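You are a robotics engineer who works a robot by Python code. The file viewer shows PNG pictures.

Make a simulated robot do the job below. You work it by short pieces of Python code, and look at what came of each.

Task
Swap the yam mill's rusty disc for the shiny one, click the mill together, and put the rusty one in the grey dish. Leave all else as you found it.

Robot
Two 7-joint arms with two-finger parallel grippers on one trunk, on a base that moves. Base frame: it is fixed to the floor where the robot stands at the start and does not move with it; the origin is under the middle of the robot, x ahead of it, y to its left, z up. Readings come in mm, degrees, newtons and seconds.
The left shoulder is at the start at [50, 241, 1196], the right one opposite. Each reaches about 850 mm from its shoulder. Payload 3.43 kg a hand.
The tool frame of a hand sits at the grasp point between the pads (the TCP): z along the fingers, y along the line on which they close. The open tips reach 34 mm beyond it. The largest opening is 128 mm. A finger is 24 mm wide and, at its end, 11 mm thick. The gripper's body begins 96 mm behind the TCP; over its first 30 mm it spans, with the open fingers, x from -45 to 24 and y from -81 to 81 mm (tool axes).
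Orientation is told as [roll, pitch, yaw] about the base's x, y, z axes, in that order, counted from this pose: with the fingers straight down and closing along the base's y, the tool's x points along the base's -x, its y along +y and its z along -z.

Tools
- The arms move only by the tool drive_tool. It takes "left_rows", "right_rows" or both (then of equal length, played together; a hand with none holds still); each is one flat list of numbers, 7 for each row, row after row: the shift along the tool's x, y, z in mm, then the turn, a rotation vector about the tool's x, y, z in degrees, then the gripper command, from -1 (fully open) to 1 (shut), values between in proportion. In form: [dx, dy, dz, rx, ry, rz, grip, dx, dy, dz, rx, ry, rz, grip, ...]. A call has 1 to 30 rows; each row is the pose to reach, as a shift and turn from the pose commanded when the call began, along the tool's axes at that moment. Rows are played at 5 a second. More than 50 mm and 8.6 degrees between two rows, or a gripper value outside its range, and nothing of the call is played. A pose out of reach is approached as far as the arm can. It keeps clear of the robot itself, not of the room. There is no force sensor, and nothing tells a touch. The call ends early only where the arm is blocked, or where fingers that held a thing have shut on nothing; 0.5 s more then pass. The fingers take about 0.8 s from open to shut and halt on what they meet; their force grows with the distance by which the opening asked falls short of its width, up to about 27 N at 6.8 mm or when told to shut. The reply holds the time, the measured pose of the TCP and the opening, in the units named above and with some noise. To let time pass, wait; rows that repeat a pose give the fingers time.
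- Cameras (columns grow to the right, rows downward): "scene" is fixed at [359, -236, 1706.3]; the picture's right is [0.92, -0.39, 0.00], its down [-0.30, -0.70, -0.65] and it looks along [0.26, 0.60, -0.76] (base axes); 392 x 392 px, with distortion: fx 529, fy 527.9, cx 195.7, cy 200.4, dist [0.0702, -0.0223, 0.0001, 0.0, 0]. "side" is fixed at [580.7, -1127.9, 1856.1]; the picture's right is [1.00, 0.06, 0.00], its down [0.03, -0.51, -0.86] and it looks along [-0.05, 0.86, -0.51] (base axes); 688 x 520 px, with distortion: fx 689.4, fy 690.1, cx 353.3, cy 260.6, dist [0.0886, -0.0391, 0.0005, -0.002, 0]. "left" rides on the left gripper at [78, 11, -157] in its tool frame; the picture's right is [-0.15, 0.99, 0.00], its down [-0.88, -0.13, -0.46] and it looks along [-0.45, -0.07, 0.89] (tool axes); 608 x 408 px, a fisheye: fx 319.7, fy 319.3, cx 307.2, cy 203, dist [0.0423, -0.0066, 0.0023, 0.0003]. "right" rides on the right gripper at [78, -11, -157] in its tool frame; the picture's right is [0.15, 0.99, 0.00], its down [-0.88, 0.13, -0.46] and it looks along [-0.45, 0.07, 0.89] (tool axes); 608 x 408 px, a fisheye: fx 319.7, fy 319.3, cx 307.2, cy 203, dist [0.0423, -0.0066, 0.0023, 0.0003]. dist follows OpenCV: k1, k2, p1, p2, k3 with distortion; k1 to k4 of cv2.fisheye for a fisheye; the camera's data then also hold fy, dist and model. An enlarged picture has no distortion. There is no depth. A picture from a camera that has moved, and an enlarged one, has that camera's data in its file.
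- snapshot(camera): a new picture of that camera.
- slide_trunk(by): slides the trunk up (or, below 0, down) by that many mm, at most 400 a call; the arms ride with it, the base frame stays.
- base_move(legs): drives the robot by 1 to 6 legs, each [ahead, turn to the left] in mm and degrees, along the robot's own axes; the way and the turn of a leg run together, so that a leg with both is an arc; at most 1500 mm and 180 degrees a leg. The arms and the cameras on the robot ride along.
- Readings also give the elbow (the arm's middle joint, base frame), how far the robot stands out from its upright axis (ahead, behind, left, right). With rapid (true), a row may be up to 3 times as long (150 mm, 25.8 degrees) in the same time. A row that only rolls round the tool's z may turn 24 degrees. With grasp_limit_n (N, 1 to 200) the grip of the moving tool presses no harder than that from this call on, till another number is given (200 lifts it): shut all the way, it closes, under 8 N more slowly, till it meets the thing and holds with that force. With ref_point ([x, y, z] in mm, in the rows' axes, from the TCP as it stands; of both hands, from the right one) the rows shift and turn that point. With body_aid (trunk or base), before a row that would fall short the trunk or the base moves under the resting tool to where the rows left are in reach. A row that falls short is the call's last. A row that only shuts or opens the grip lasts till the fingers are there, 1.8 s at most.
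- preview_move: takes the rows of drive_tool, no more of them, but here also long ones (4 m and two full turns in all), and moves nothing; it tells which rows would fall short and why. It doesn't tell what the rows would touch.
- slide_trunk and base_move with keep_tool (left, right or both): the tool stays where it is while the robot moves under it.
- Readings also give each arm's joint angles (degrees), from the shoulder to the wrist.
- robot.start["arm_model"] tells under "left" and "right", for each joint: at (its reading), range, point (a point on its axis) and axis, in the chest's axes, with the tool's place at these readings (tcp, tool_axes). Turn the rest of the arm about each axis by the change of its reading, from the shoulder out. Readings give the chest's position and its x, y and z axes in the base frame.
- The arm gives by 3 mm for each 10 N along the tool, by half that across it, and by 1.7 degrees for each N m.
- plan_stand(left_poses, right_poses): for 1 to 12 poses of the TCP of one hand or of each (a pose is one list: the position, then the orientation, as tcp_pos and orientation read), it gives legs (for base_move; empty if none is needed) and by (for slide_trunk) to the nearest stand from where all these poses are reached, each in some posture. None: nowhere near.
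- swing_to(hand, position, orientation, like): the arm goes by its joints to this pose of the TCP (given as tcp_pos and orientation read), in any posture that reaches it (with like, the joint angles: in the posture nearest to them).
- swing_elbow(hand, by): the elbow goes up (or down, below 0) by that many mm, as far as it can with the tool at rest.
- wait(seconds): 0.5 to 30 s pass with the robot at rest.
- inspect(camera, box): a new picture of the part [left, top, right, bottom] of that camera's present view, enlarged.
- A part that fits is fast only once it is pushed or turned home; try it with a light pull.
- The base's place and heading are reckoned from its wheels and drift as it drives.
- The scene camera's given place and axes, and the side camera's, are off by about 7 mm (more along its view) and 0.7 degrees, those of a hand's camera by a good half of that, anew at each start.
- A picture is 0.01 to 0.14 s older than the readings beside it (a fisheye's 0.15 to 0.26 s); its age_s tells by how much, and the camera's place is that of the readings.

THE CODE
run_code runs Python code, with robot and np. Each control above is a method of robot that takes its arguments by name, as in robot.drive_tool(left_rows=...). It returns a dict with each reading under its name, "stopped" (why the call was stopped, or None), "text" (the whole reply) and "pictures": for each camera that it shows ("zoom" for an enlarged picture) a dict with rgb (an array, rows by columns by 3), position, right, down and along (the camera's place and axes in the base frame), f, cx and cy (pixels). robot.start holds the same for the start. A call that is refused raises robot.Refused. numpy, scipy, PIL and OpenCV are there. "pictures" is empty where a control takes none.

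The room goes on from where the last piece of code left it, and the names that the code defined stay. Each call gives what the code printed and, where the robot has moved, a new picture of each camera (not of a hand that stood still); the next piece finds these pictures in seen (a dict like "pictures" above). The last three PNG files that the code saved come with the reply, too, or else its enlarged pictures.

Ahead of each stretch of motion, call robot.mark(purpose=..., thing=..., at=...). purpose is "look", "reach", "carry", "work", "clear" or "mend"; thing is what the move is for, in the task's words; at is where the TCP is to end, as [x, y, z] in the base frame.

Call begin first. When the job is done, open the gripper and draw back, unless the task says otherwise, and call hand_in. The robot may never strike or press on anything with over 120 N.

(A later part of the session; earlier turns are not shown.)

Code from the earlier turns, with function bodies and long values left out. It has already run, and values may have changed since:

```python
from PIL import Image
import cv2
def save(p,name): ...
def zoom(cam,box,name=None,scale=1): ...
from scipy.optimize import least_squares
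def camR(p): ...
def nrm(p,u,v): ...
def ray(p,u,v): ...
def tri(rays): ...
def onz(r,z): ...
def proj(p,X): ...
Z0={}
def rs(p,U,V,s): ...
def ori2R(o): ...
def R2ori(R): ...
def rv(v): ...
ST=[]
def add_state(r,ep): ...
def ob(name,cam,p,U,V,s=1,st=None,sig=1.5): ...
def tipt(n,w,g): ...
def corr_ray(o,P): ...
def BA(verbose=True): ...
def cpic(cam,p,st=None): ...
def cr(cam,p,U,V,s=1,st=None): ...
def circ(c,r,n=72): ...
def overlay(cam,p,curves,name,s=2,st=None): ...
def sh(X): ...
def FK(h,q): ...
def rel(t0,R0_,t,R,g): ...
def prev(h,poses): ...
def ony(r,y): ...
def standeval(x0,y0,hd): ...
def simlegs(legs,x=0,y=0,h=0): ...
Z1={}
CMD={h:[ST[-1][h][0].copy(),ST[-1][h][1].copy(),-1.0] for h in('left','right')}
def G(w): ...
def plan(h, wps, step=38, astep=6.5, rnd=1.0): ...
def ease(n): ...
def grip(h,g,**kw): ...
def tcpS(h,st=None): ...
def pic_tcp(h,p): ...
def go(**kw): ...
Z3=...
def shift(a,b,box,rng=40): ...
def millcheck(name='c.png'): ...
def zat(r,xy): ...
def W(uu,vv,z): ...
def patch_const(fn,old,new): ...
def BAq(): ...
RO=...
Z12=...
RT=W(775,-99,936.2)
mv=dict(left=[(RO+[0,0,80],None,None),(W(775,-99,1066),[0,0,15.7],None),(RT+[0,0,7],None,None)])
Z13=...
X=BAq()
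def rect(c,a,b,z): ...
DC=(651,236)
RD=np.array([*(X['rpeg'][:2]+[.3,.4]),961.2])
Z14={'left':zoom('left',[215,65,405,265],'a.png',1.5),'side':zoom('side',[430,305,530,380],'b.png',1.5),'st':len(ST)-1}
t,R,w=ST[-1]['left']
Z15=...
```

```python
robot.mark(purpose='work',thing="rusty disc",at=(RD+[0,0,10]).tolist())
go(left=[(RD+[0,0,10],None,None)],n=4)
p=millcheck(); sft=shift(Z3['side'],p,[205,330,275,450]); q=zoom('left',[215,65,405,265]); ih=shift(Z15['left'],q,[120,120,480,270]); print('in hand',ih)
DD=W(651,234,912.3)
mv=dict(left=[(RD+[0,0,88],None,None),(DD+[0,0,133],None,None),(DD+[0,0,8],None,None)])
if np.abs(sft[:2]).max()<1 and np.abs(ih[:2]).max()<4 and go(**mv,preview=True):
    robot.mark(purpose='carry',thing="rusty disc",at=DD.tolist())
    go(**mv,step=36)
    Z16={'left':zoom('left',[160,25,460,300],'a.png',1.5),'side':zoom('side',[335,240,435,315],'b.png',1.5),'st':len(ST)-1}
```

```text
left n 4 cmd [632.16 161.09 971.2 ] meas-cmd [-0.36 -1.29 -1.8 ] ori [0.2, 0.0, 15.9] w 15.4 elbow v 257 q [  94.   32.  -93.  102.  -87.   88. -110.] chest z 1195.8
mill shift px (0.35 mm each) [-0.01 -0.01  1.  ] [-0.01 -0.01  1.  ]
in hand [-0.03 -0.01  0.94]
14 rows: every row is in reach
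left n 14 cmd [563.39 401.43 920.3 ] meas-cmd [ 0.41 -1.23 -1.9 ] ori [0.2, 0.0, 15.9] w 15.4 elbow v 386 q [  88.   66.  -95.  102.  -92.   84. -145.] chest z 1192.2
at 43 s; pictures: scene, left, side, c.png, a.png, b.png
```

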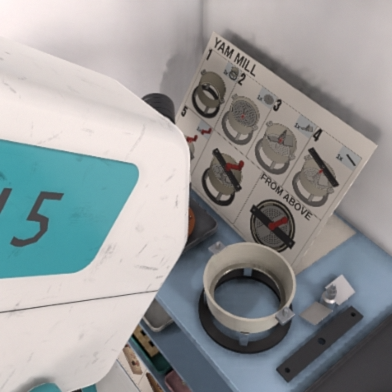

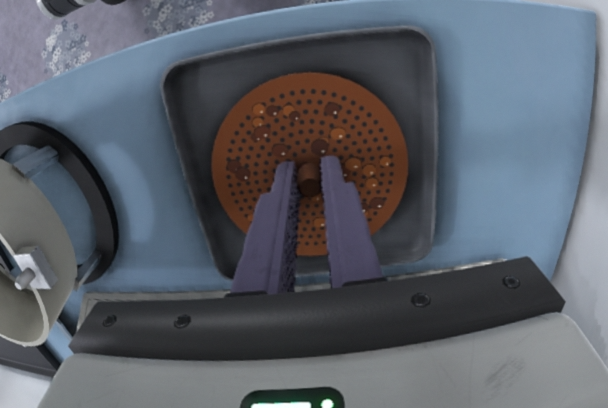

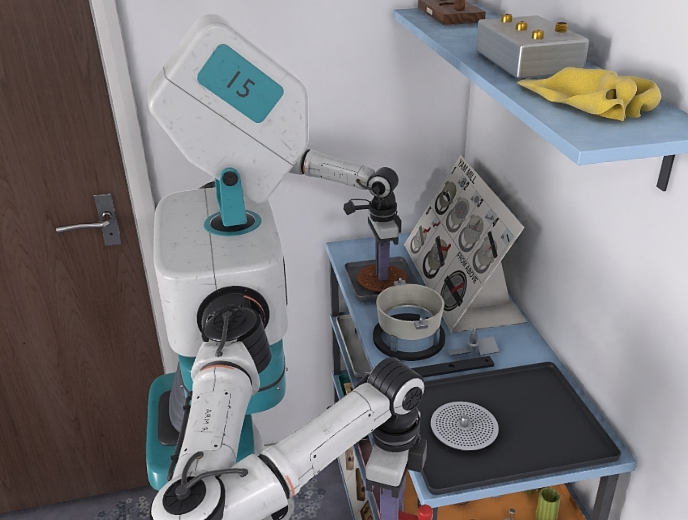

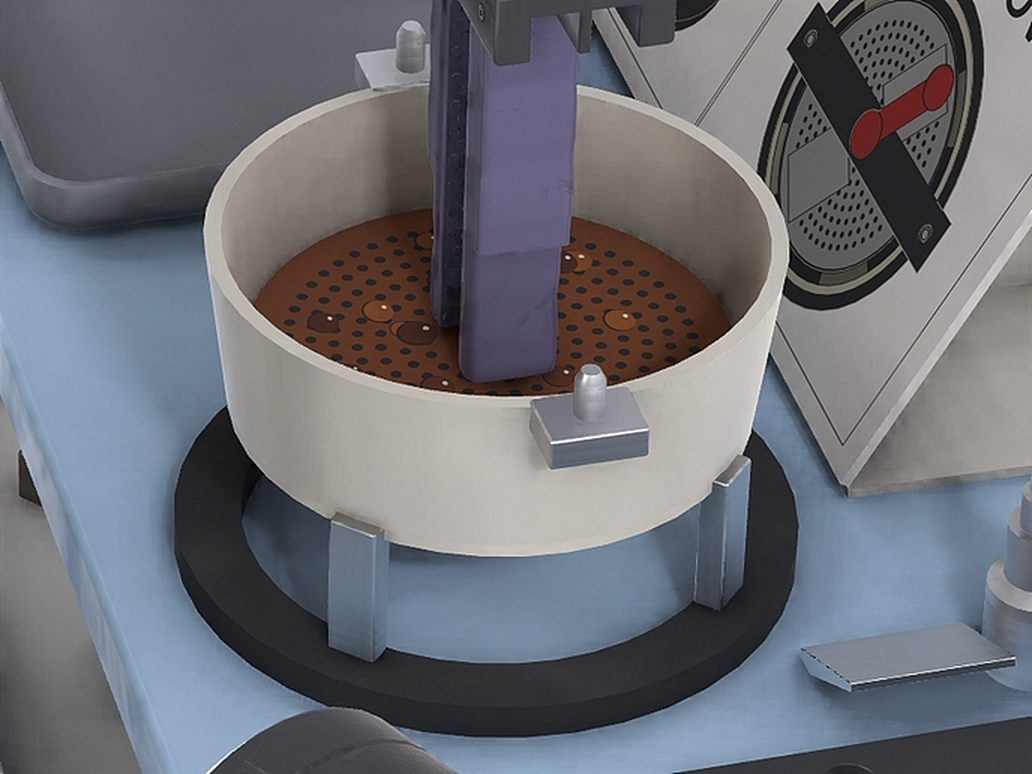

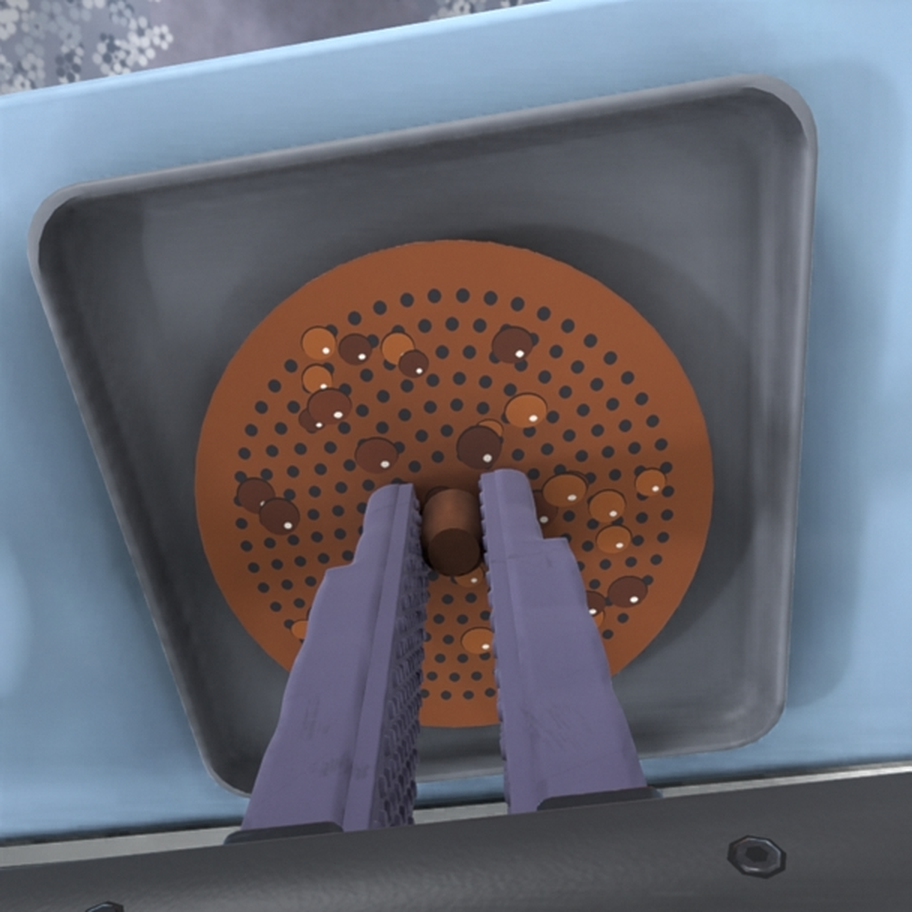

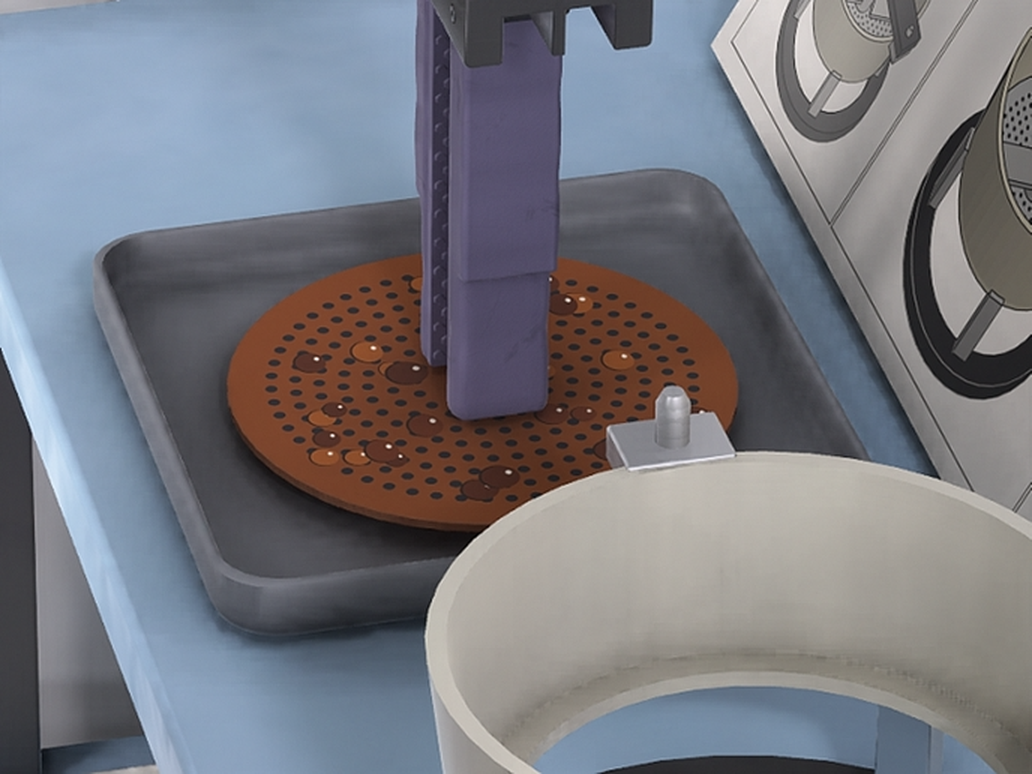

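```python
robot.mark(purpose='carry',thing="rusty disc",at=DD.tolist())
go(left=[(DD,None,None)],n=3)
Z17={'side':zoom('side',[335,240,435,315],'b.png',1.5)}
s_=shift(Z16['side'],Z17['side'],[175,215,275,325]); k=(proj(cpic('side',Z17['side']),[[*DD[:2],875],[*DD[:2],876]])); print('disc went down',s_[1]/(k[0,1]-k[1,1]),shift(Z16['side'],Z17['side'],[285,0,440,50])[1]/(k[0,1]-k[1,1]))
def pegpose(xy,ztop,tilt,yaw):
    R=ori2R([0,-tilt,yaw]); zt=ztop-20+2.0+12*np.sin(np.radians(tilt)); c=np.array([*xy,ztop-10]); tip=c+R[:,2]*(c[2]-zt)/-R[2,2]
    return tip-34*R[:,2],[0,-tilt,yaw]
for tilt in(0,6,9,12,15):
    t,o=pegpose(X['peg'][:2],903.8,tilt,-35)
    print(tilt,end=' '); go(left=[(DD+[0,0,130],None,None),(W(660,-150,1042),o,None),(t+[0,0,70],o,None),(t,o,None)],preview=True,step=44)
zoom('scene',[195,228,305,338],'c.png',2.5);
```

```text
left n 3 cmd [563.39 401.43 912.3 ] meas-cmd [ 1.51 -1.33  0.3 ] ori [0.1, 0.0, 15.9] w 15.4 elbow v 389 q [  88.   66.  -97.  102.  -92.   82. -145.] chest z 1196.2
disc went down 5.867882622006517 6.413594481621054
0 19 rows: left hand would fall short: row 16, 17, 18, 19 (row 16: the arm would meet the robot's body; short by 44.0 mm and 0.0 degrees; no clear posture reaches the last pose from here; it does with the tool turned by [-9.0, -12.0, 0.0] degrees about the base axes; with body_aid the robot looks for a place from which the rows are in reach)
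6 19 rows: left hand would fall short: row 16, 17, 18, 19 (row 16: the arm would meet the robot's body; short by 14.0 mm and 0.0 degrees; no clear posture reaches the last pose from here; it does with the tool turned by [-9.0, -12.0, 0.0] degrees about the base axes; with body_aid the robot looks for a place from which the rows are in reach)
9 19 rows: left hand would fall short: row 17, 18, 19 (row 17: the arm would meet the robot's body; short by 28.0 mm and 0.0 degrees; no clear posture reaches the last pose from here; it does with the base 100.0 mm ahead and 0.0 to the left; it does with the tool turned by [2.0, -15.0, 2.0] degrees about the base axes; with body_aid the robot looks for a place from which the rows are in reach)
12 18 rows: every row is in reach
15 18 rows: every row is in reach
at 44 s; pictures: scene, left, side, b.png, c.png
```

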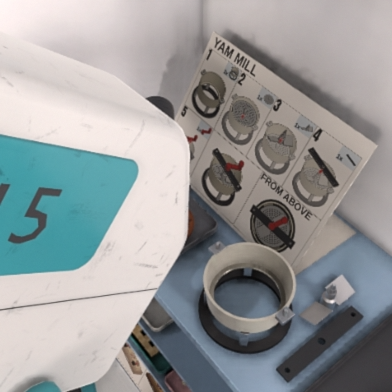

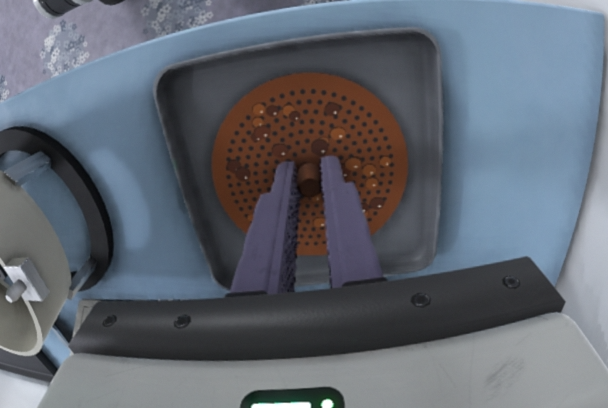

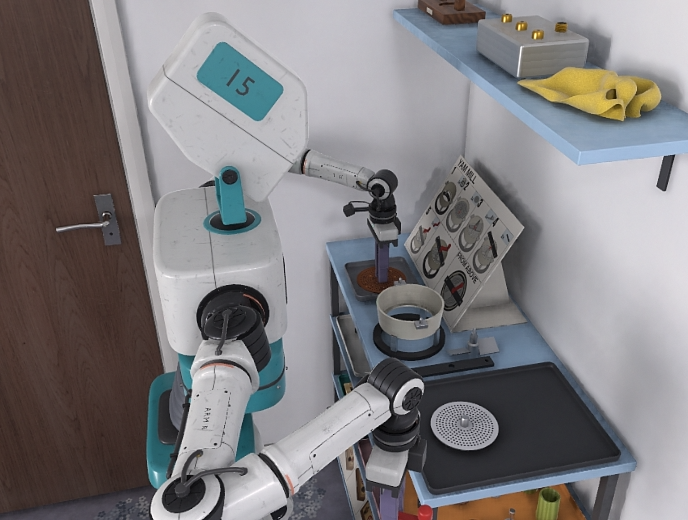

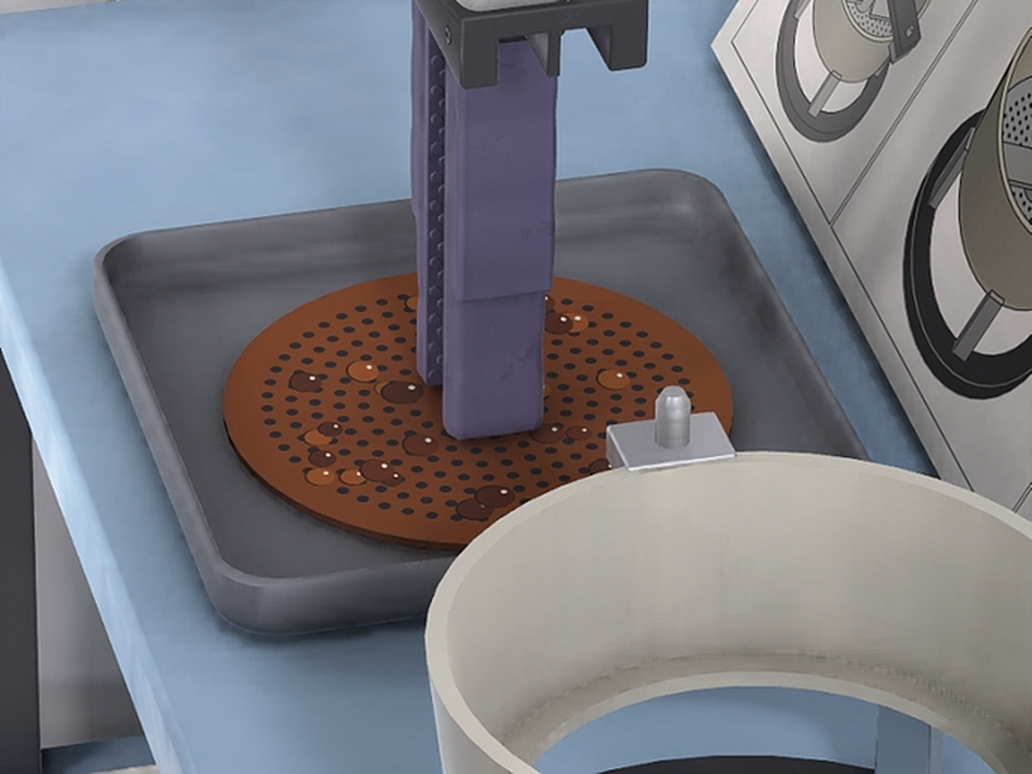

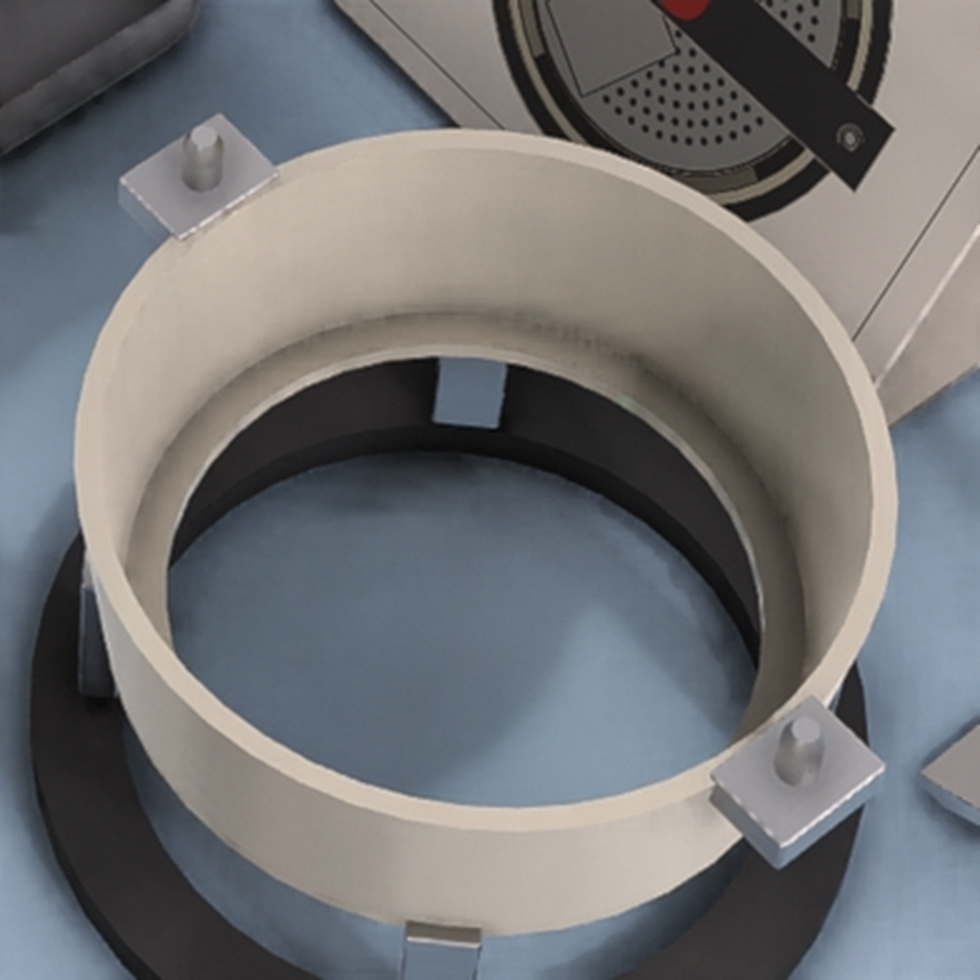

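```python
SD,SO=pegpose(X['peg'][:2]+[.2,.7],903.8+1.0,14,-35)
mv=dict(left=[(DD+[0,0,50],None,G(36)),(W(651,130,1042),[0,-4,2],None),(W(655,-130,1042),[0,-12,-28],None),(SD+[0,0,65],SO,None),(SD+[0,0,22],SO,None)])
if go(**mv,preview=True,step=44,rnd=1.5):
    robot.mark(purpose='clear',thing="rusty disc",at=(DD+[0,0,50]).tolist())
    grip('left',G(36),quiet=True)
    robot.mark(purpose='reach',thing="shiny disc",at=SD.tolist())
    go(**mv,step=44,rnd=1.5)
    Z18={'left':zoom('left',[215,65,405,265],'a.png',1.5),'side':zoom('side',[415,385,515,460],'b.png',1.5),'st':len(ST)-1}; zoom('side',[335,240,435,315],'c.png',1)
```

```text
17 rows: every row is in reach
left n 17 cmd [ 727.62 -126.09  944.69] meas-cmd [ 0.08 -1.31 -0.99] ori [0.0, -14.2, -35.0] w 36.1 elbow v 17 q [  89.  -14.  -94.   65.  -96.   74. -150.] chest z 1196.0
at 48 s; pictures: scene, left, side, a.png, b.png, c.png
```

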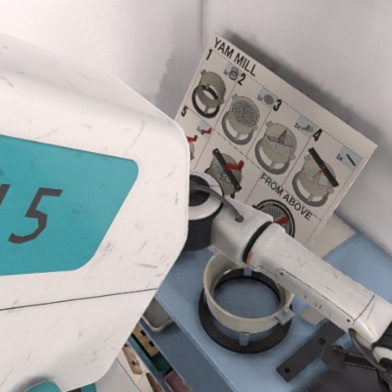

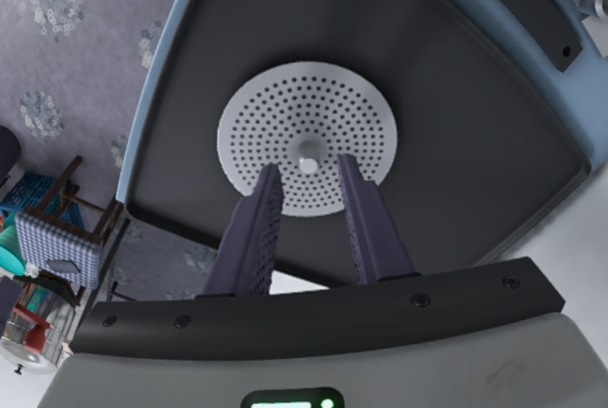

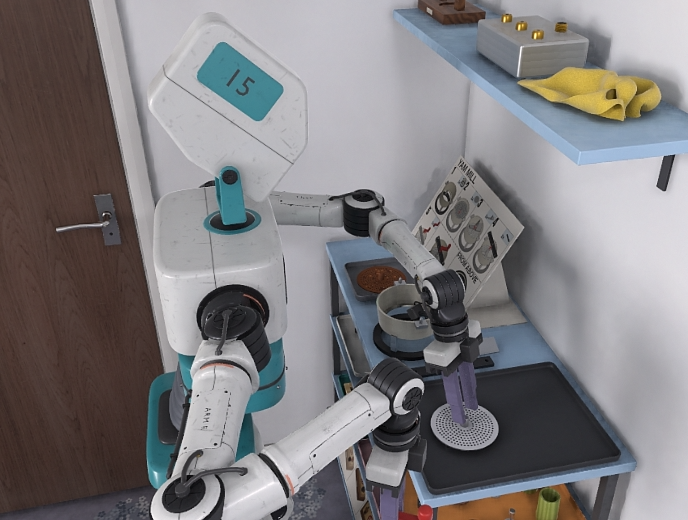

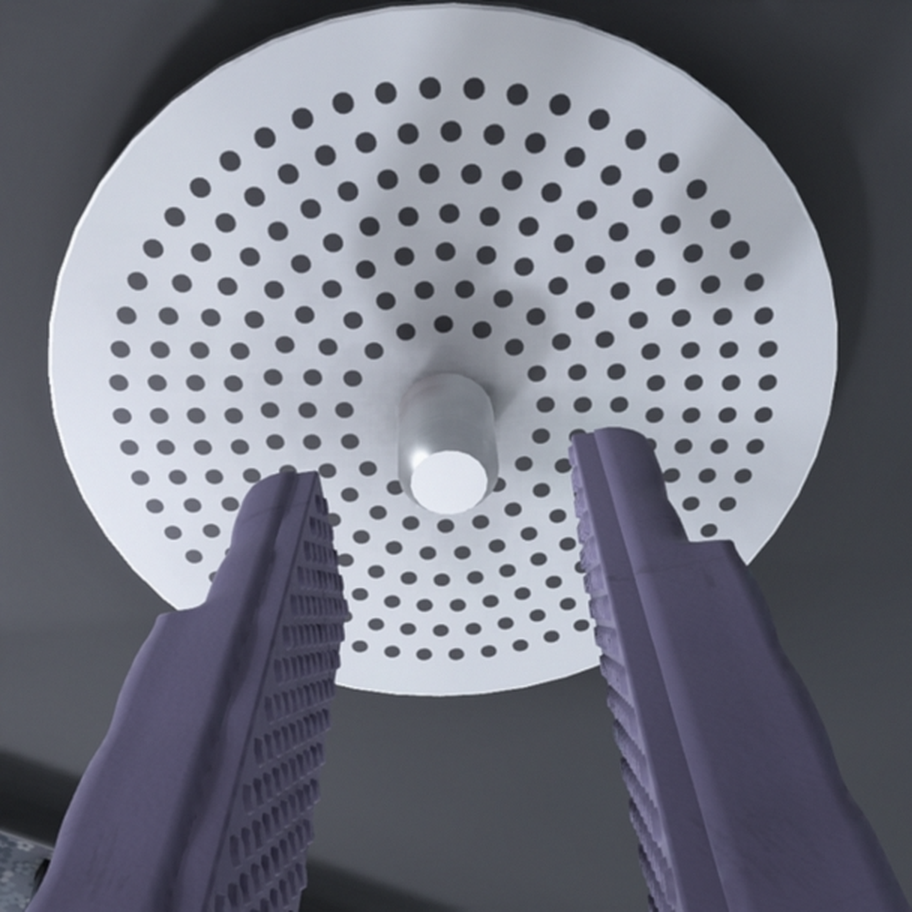

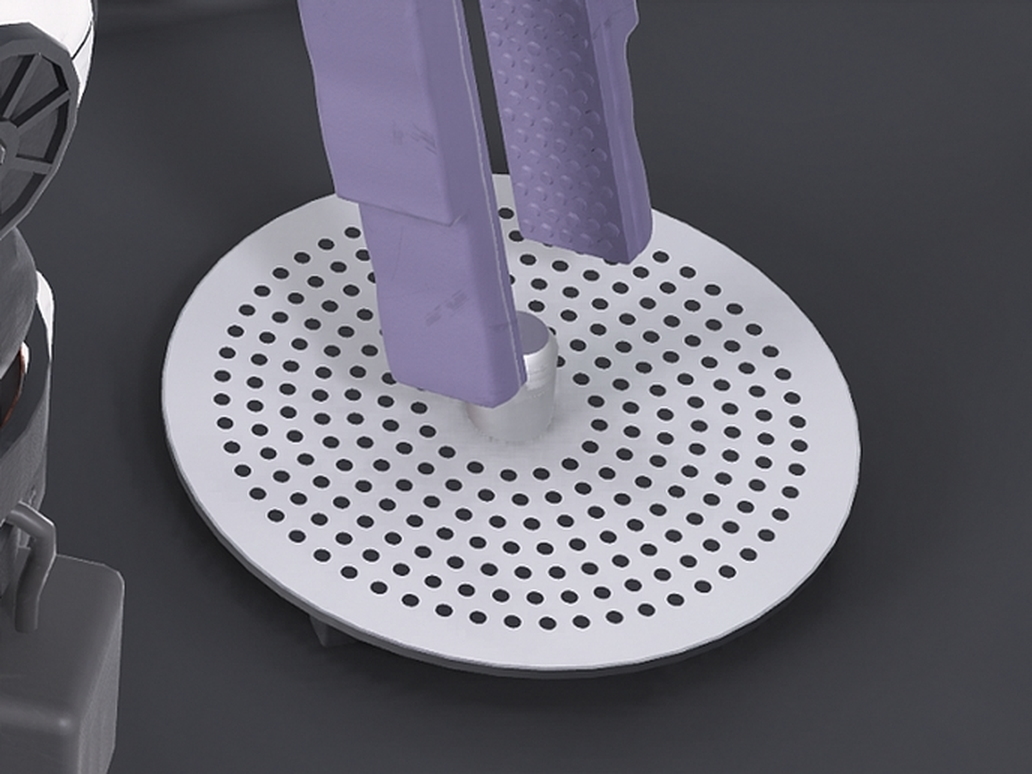

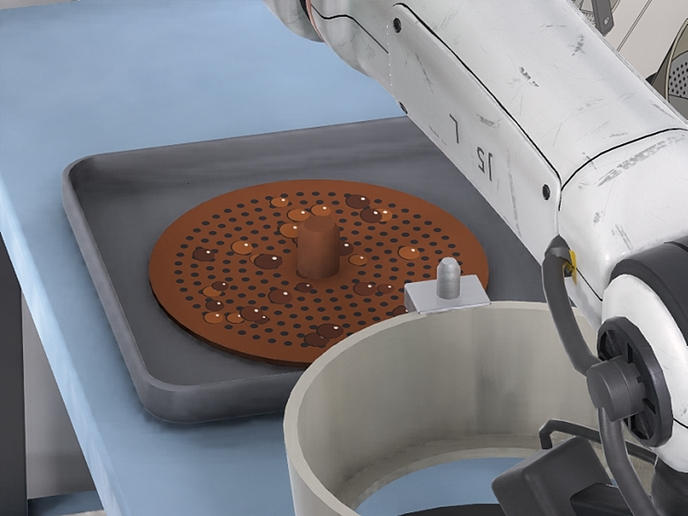

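```python
ob('peg','left',Z18['left'],449,482,1.5)
ob('T:left:+:-:i','side',Z18['side'],629,265,1.5,sig=2); ob('T:left:+:+:i','side',Z18['side'],520,240,1.5,sig=2)
X=BAq(); t,R=tcpS('left'); want,_=pegpose(X['peg'][:2],X['peg'][2],14,-35); e=want+[0,0,22]-t; print(X['peg'],t,'err',e)
if np.linalg.norm(e)<3:
    SD=SD+.6*e
    robot.mark(purpose='reach',thing="shiny disc",at=SD.tolist())
    go(left=[(SD,None,G(28))],n=4)
    grip('left',1)
    Z19={'left':zoom('left',[205,55,415,275],'a.png',1.5),'side':zoom('side',[415,385,515,460],'b.png',1.5),'st':len(ST)-1}
    print('disc shift',shift(Z18['side'],Z19['side'],[110,230,230,380]),shift(Z18['side'],Z19['side'],[440,230,580,400]))
```

```text
big T:left:+:+:i side 9 4.4
[ 733.17 -130.61  903.02] [ 727.37 -127.79  944.51] err [ 0.11  1.16 -1.6 ]
left n 4 cmd [ 727.68 -125.4   921.73] meas-cmd [-0.08 -1.   -1.03] ori [0.0, -14.2, -35.0] w 29.3 elbow v 17 q [  87.  -14.  -96.   64.  -97.   72. -150.] chest z 1196.0
left n 1 cmd [ 727.68 -125.4   921.73] meas-cmd [-0.08 -1.   -1.03] ori [0.0, -14.2, -35.0] w 15.4 elbow v 17 q [  87.  -14.  -96.   64.  -97.   72. -150.] chest z 1196.0
disc shift [ 0.31 -0.3   0.98] [ 0.29 -0.24  0.98]
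at 50 s; pictures: scene, left, side, a.png, b.png
```

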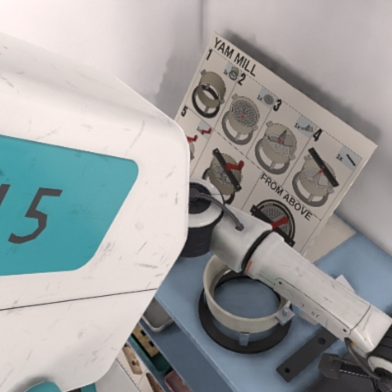

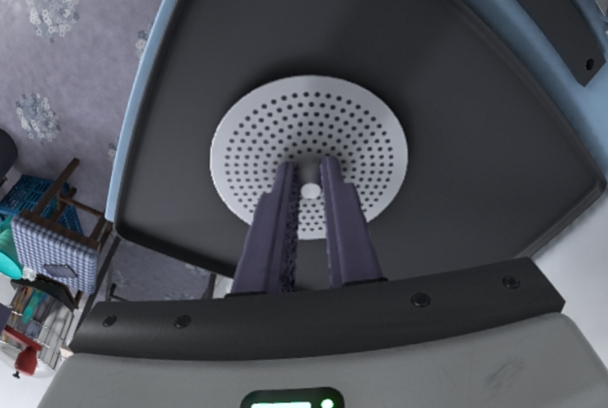

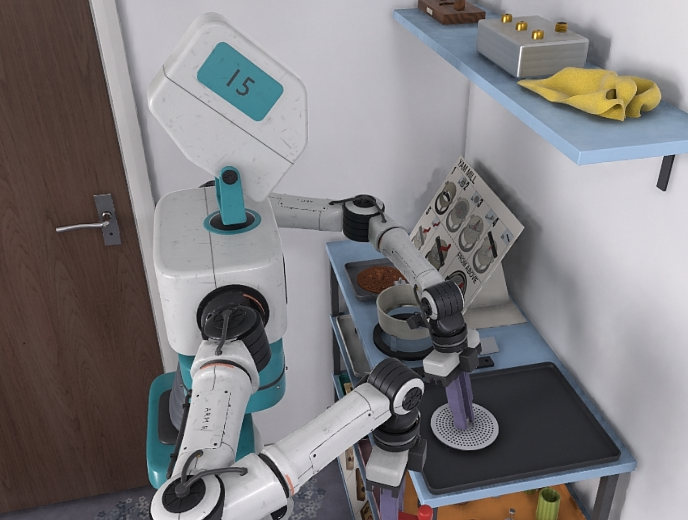

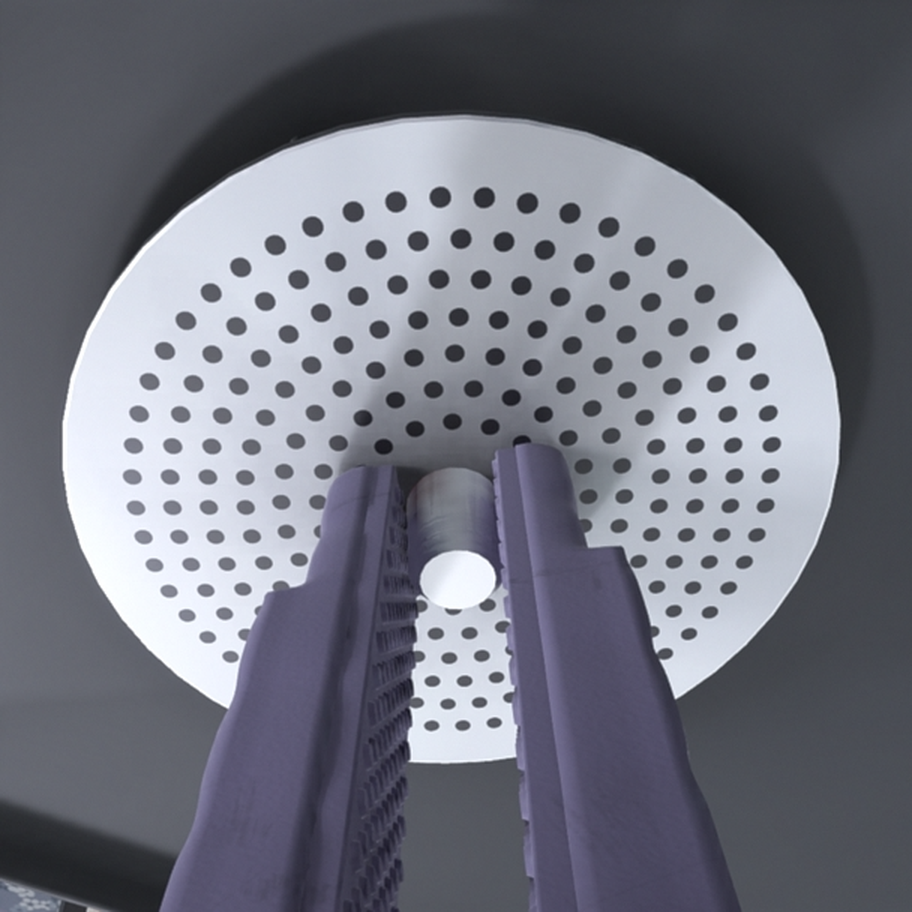

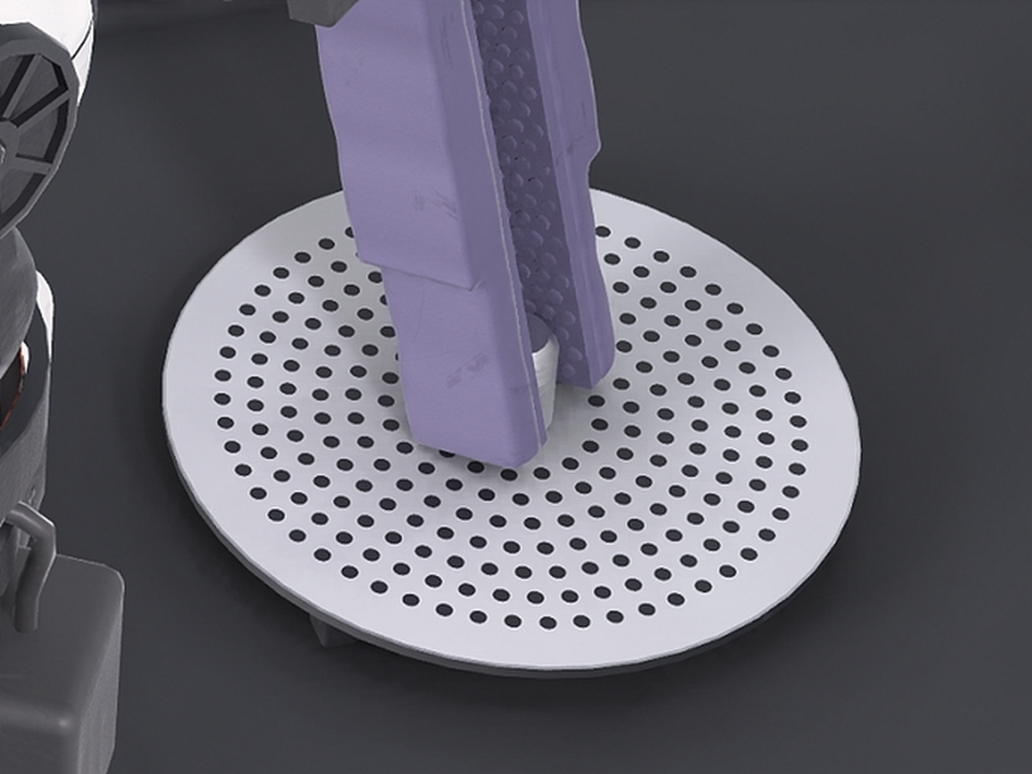

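```python
M=(X['pinA']+X['pinB'])[:2]/2
off=rv([0,0,15])@(SD-X['peg']); SM=np.array([*M,X['rpeg'][2]])+off; SMO=[0,-14,-20]; print(M,X['rpeg'],SM)
mv=dict(left=[(SD+[-3,5,45],None,None),(SD+[-25,70,132],[0,-14,-32],None),(SM+[0,0,92],SMO,None),(SM+[0,0,20],None,None)])
if go(**mv,preview=True,step=36):
    robot.mark(purpose='carry',thing="shiny disc",at=SM.tolist())
    go(**mv,step=36)
    Z20={'left':zoom('left',[205,55,415,275]),'leftW':zoom('left',[165,30,455,300],'a.png',2),'side':zoom('side',[375,275,455,335],'b.png',1.5),'scene':zoom('scene',[195,228,305,338],'c.png',2.5),'st':len(ST)-1}
    print('in hand',shift(Z19['left'],Z20['left'],[150,115,450,260]),shift(Z19['left'],Z20['left'],[280,365,335,495]))
```

```text
[631.31 160.38] [631.95 160.81 943.97] [624.66 164.   962.68]
14 rows: every row is in reach
left n 14 cmd [624.66 164.   982.68] meas-cmd [-1.46  0.7  -2.18] ori [0.2, -14.1, -20.1] w 15.4 elbow v 305 q [  93.   42.  -90.  117.  -96.   80. -140.] chest z 1195.0
in hand [0.03 0.07 0.95] [-0.04 -0.    0.93]
at 53 s; pictures: scene, left, side, a.png, b.png, c.png
```

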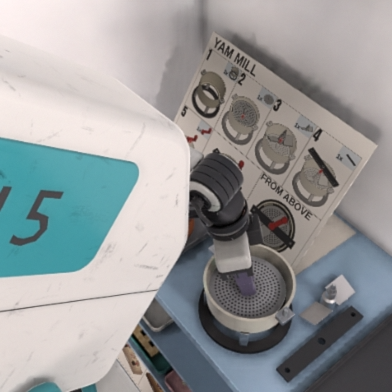

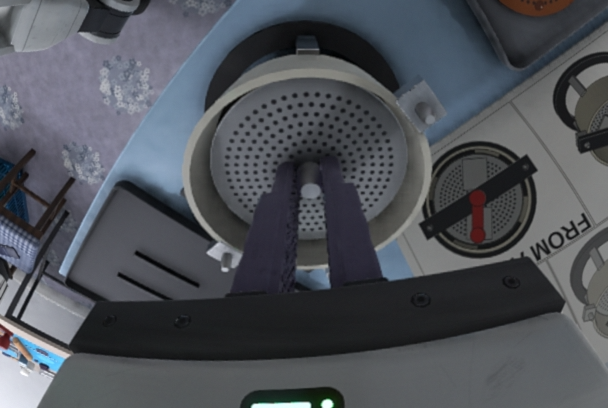

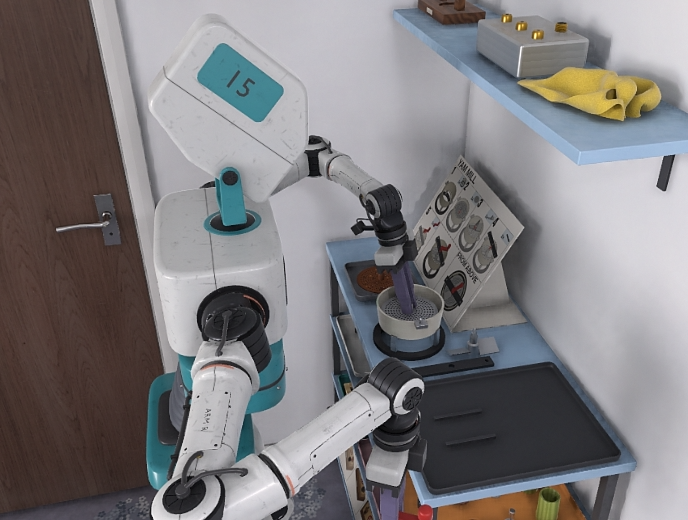

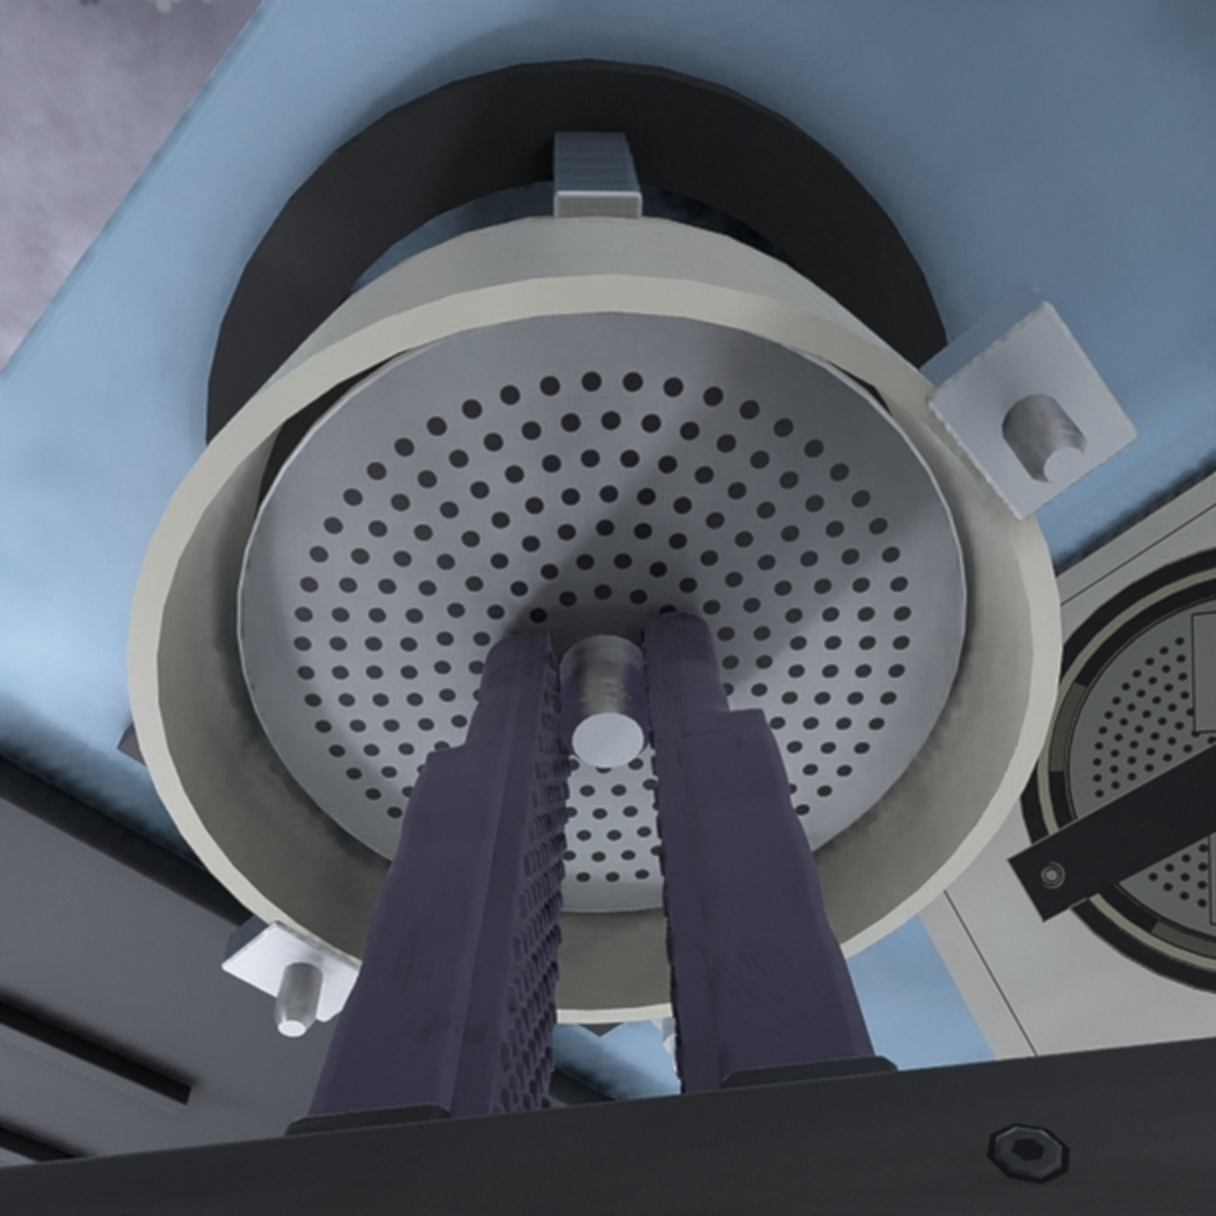

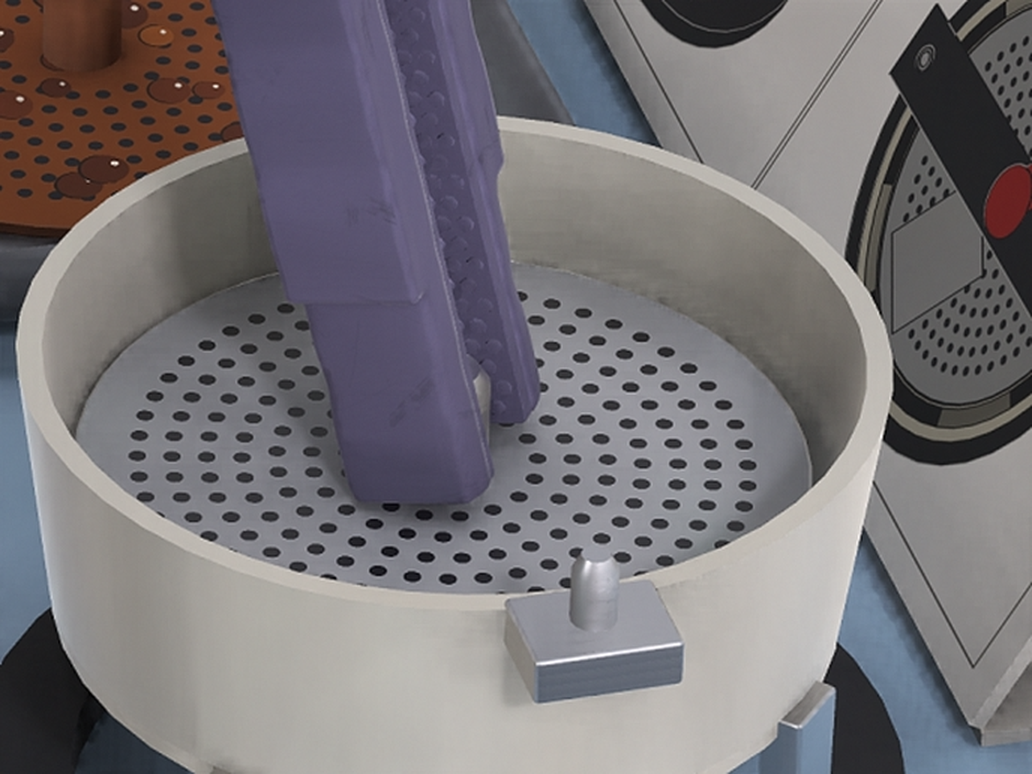

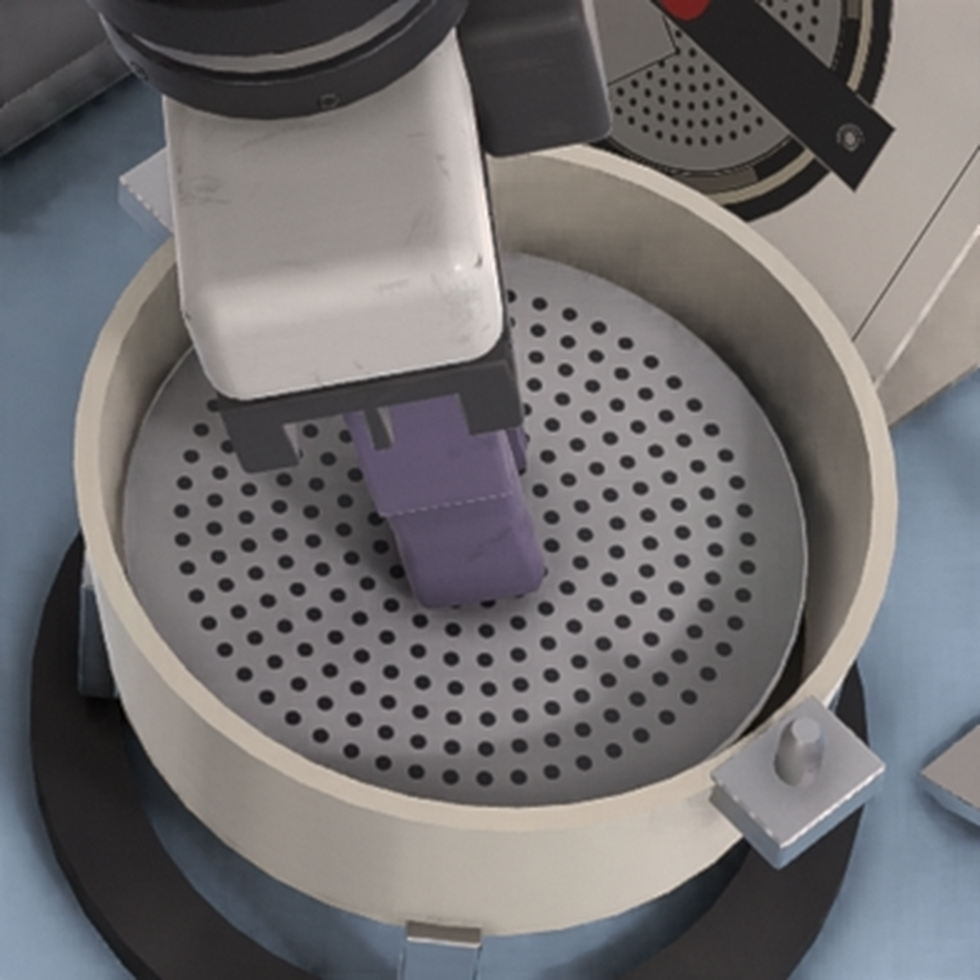

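```python
ob('pinA','left',Z20['leftW'],1064,466,2); ob('pinB','left',Z20['leftW'],292,1028,2)
X=BAq(); M=(X['pinA']+X['pinB'])[:2]/2
def fitcirc(rays,c0,r0,tilt=True,rfix=None):
    def f(p):
        n=np.array([p[4],p[5],1.]); out=[]
        for o,d in rays:
            x=o+d*((p[:3]-o)@n)/(d@n); out.append(np.linalg.norm(x-p[:3])-p[3])
        if not tilt: out+=[p[4]*1e4,p[5]*1e4]
        if rfix: out.append((p[3]-rfix)*100)
        return out
    s=least_squares(f,[*c0,r0,0,0]); return s.x[:3],s.x[3],np.degrees(s.x[4:]),np.std(s.fun)
rays=[cr('scene',Z20['scene'],*q,2.5) for q in((540,304),(651,362),(725,455),(748,567),(707,673),(613,751),(484,779),(352,751),(244,674),(188,568),(191,456))]
rays+=[cr('side',Z20['side'],*q,1.5) for q in((285,309),(207,346),(145,415),(140,477),(180,517),(298,566),(552,303),(641,337),(723,405),(748,464),(735,526))]
rays+=[cr('left',Z20['leftW'],*q,2) for q in((592,381),(437,426),(333,525),(303,643),(337,750),(749,409),(861,498),(902,613),(877,723),(613,877))]
c,r_,tl,sd=fitcirc(rays,[*M,942],52); print(c,r_,tl,sd,'M',M); RH=r_
```

```text
big T:left:+:+:i side 9 4.3
[630.66 161.95 946.92] 53.86442438900746 [0.88 2.9 ] 1.795878485698728 M [631.28 160.51]
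at 53 s; pictures: none, as the robot has not moved
```

```python
def holes(p):
    g=cv2.cvtColor(p['rgb'],cv2.COLOR_RGB2GRAY); g=cv2.GaussianBlur(g,(0,0),.7); bg=cv2.morphologyEx(g,cv2.MORPH_CLOSE,cv2.getStructuringElement(cv2.MORPH_ELLIPSE,(17,17)))
    m=((g<.68*bg)&(bg>60)).astype(np.uint8); n,lab,st,cen=cv2.connectedComponentsWithStats(m)
    return [(cen[i],st[i,4]) for i in range(1,n) if 10<st[i,4]<200 and st[i,4]>.68*st[i,2]*st[i,3] and .9<st[i,2]/st[i,3]<2.2]
def discfit(views,c0,verbose=True):
    O=[];D=[]
    for cam,p in views:
        q=cpic(cam,p); hs=[(ray(q,*c_),a) for c_,a in holes(p)]; hs=[(r_,a) for r_,a in hs if 14<np.linalg.norm(onz(r_,c0[2])[:2]-c0[:2])<56]
        med=np.median([a for _,a in hs])
        for r_,a in hs:
            if cam=='left' or .75*med<a<1.3*med: O.append(r_[0]);D.append(r_[1])
    O=np.array(O);D=np.array(D)
    def rad(p):
        n=np.array([p[3],p[4],1.]); x=O+D*(((p[:3]-O)@n)/(D@n))[:,None]; return np.linalg.norm(x-p[:3],axis=1)
    def f(p):
        r_=rad(p); k=np.clip(np.round((p[5]-r_)/p[6]),0,6); return r_-(p[5]-k*p[6])
    best=None
    for dx in(-1.5,0,1.5):
        for dy in(-1.5,0,1.5):
            for dz in(-2,0,2):
                s=least_squares(f,[c0[0]+dx,c0[1]+dy,c0[2]+dz,0,0,53,6],loss='cauchy',f_scale=.3)
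                if best is None or s.cost<best.cost: best=s
    p=best.x
    if verbose: print('disc centre',p[:3],'tilt',np.degrees(p[3:5]),'rings',p[5:],'n',len(O),'med res',np.median(np.abs(best.fun)))
    return p
pD=discfit([('scene',Z20['scene']),('side',Z20['side']),('left',Z20['leftW'])],np.array([630.5,161.5,942.]))
pD2=discfit([('scene',Z20['scene']),('side',Z20['side'])],np.array([630.5,161.5,942.]))
```

```text
disc centre [630.14 162.29 943.97] tilt [ 0.18 -0.32] rings [53.83  6.16] n 455 med res 0.09115764280612382
disc centre [630.13 162.34 943.92] tilt [ 0.14 -0.24] rings [53.87  6.16] n 303 med res 0.05024183462801801
at 53 s; pictures: none, as the robot has not moved
```

```python
def red(p): q=dict(p); q['rgb']=np.repeat(np.clip(p['rgb'][...,:1].astype(int)*3//2,0,255).astype(np.uint8),3,2); return q
print('rusty at first:'); discfit([('scene',red(Z1['scene'])),('side',red(Z0['side']))],np.array([*M,924.2]))
print('rusty later:'); discfit([('scene',red(Z12['scene'])),('side',red(Z12['side']))],np.array([*M,924.2]))
SM=CMD['left'][0]+[*(M-pD2[:2]),924.2-pD2[2]]
robot.mark(purpose='carry',thing="shiny disc",at=SM.tolist())
go(left=[(SM+[0,0,10],None,None),(SM,None,None)],n=4,quiet=True)
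def discnow(z=924.2):
    Z={'side':zoom('side',[375,275,455,335],'b.png',1.5),'scene':zoom('scene',[195,228,305,338],'c.png',2.5)}
    return discfit([('scene',Z['scene']),('side',Z['side'])],np.array([*M,z]))
discnow()
robot.mark(purpose='work',thing="shiny disc",at=SM.tolist())
go(left=[(SM-[0,0,4.5],None,None)],n=4)
discnow(); q=zoom('left',[205,55,415,275],'a.png',1.5); print('in hand',shift(Z19['left'],q,[150,150,450,260]),shift(Z19['left'],q,[280,365,335,495]))
```

```text
rusty at first:
disc centre [631.31 160.6  923.62] tilt [-0.01  0.09] rings [53.99  6.19] n 56 med res 0.043647977125456094
rusty later:
disc centre [631.74 160.77 923.7 ] tilt [-0.01 -0.  ] rings [53.87  6.16] n 115 med res 0.04546961356305701
disc centre [632.29 160.1  924.42] tilt [ 0.07 -0.43] rings [53.85  6.16] n 219 med res 0.055407554631834444
left n 4 cmd [625.81 162.17 958.46] meas-cmd [-1.11  0.13  3.04] ori [0.1, -14.2, -20.1] w 15.4 elbow v 304 q [  91.   42.  -92.  116.  -99.   78. -140.] chest z 1195.1
disc centre [632.18 160.05 923.57] tilt [-0.03 -0.14] rings [53.85  6.16] n 217 med res 0.05978557875945967
in hand [0.12 0.02 0.9 ] [-0.04 -0.06  0.66]
at 56 s; pictures: scene, left, side, b.png, c.png, a.png
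```

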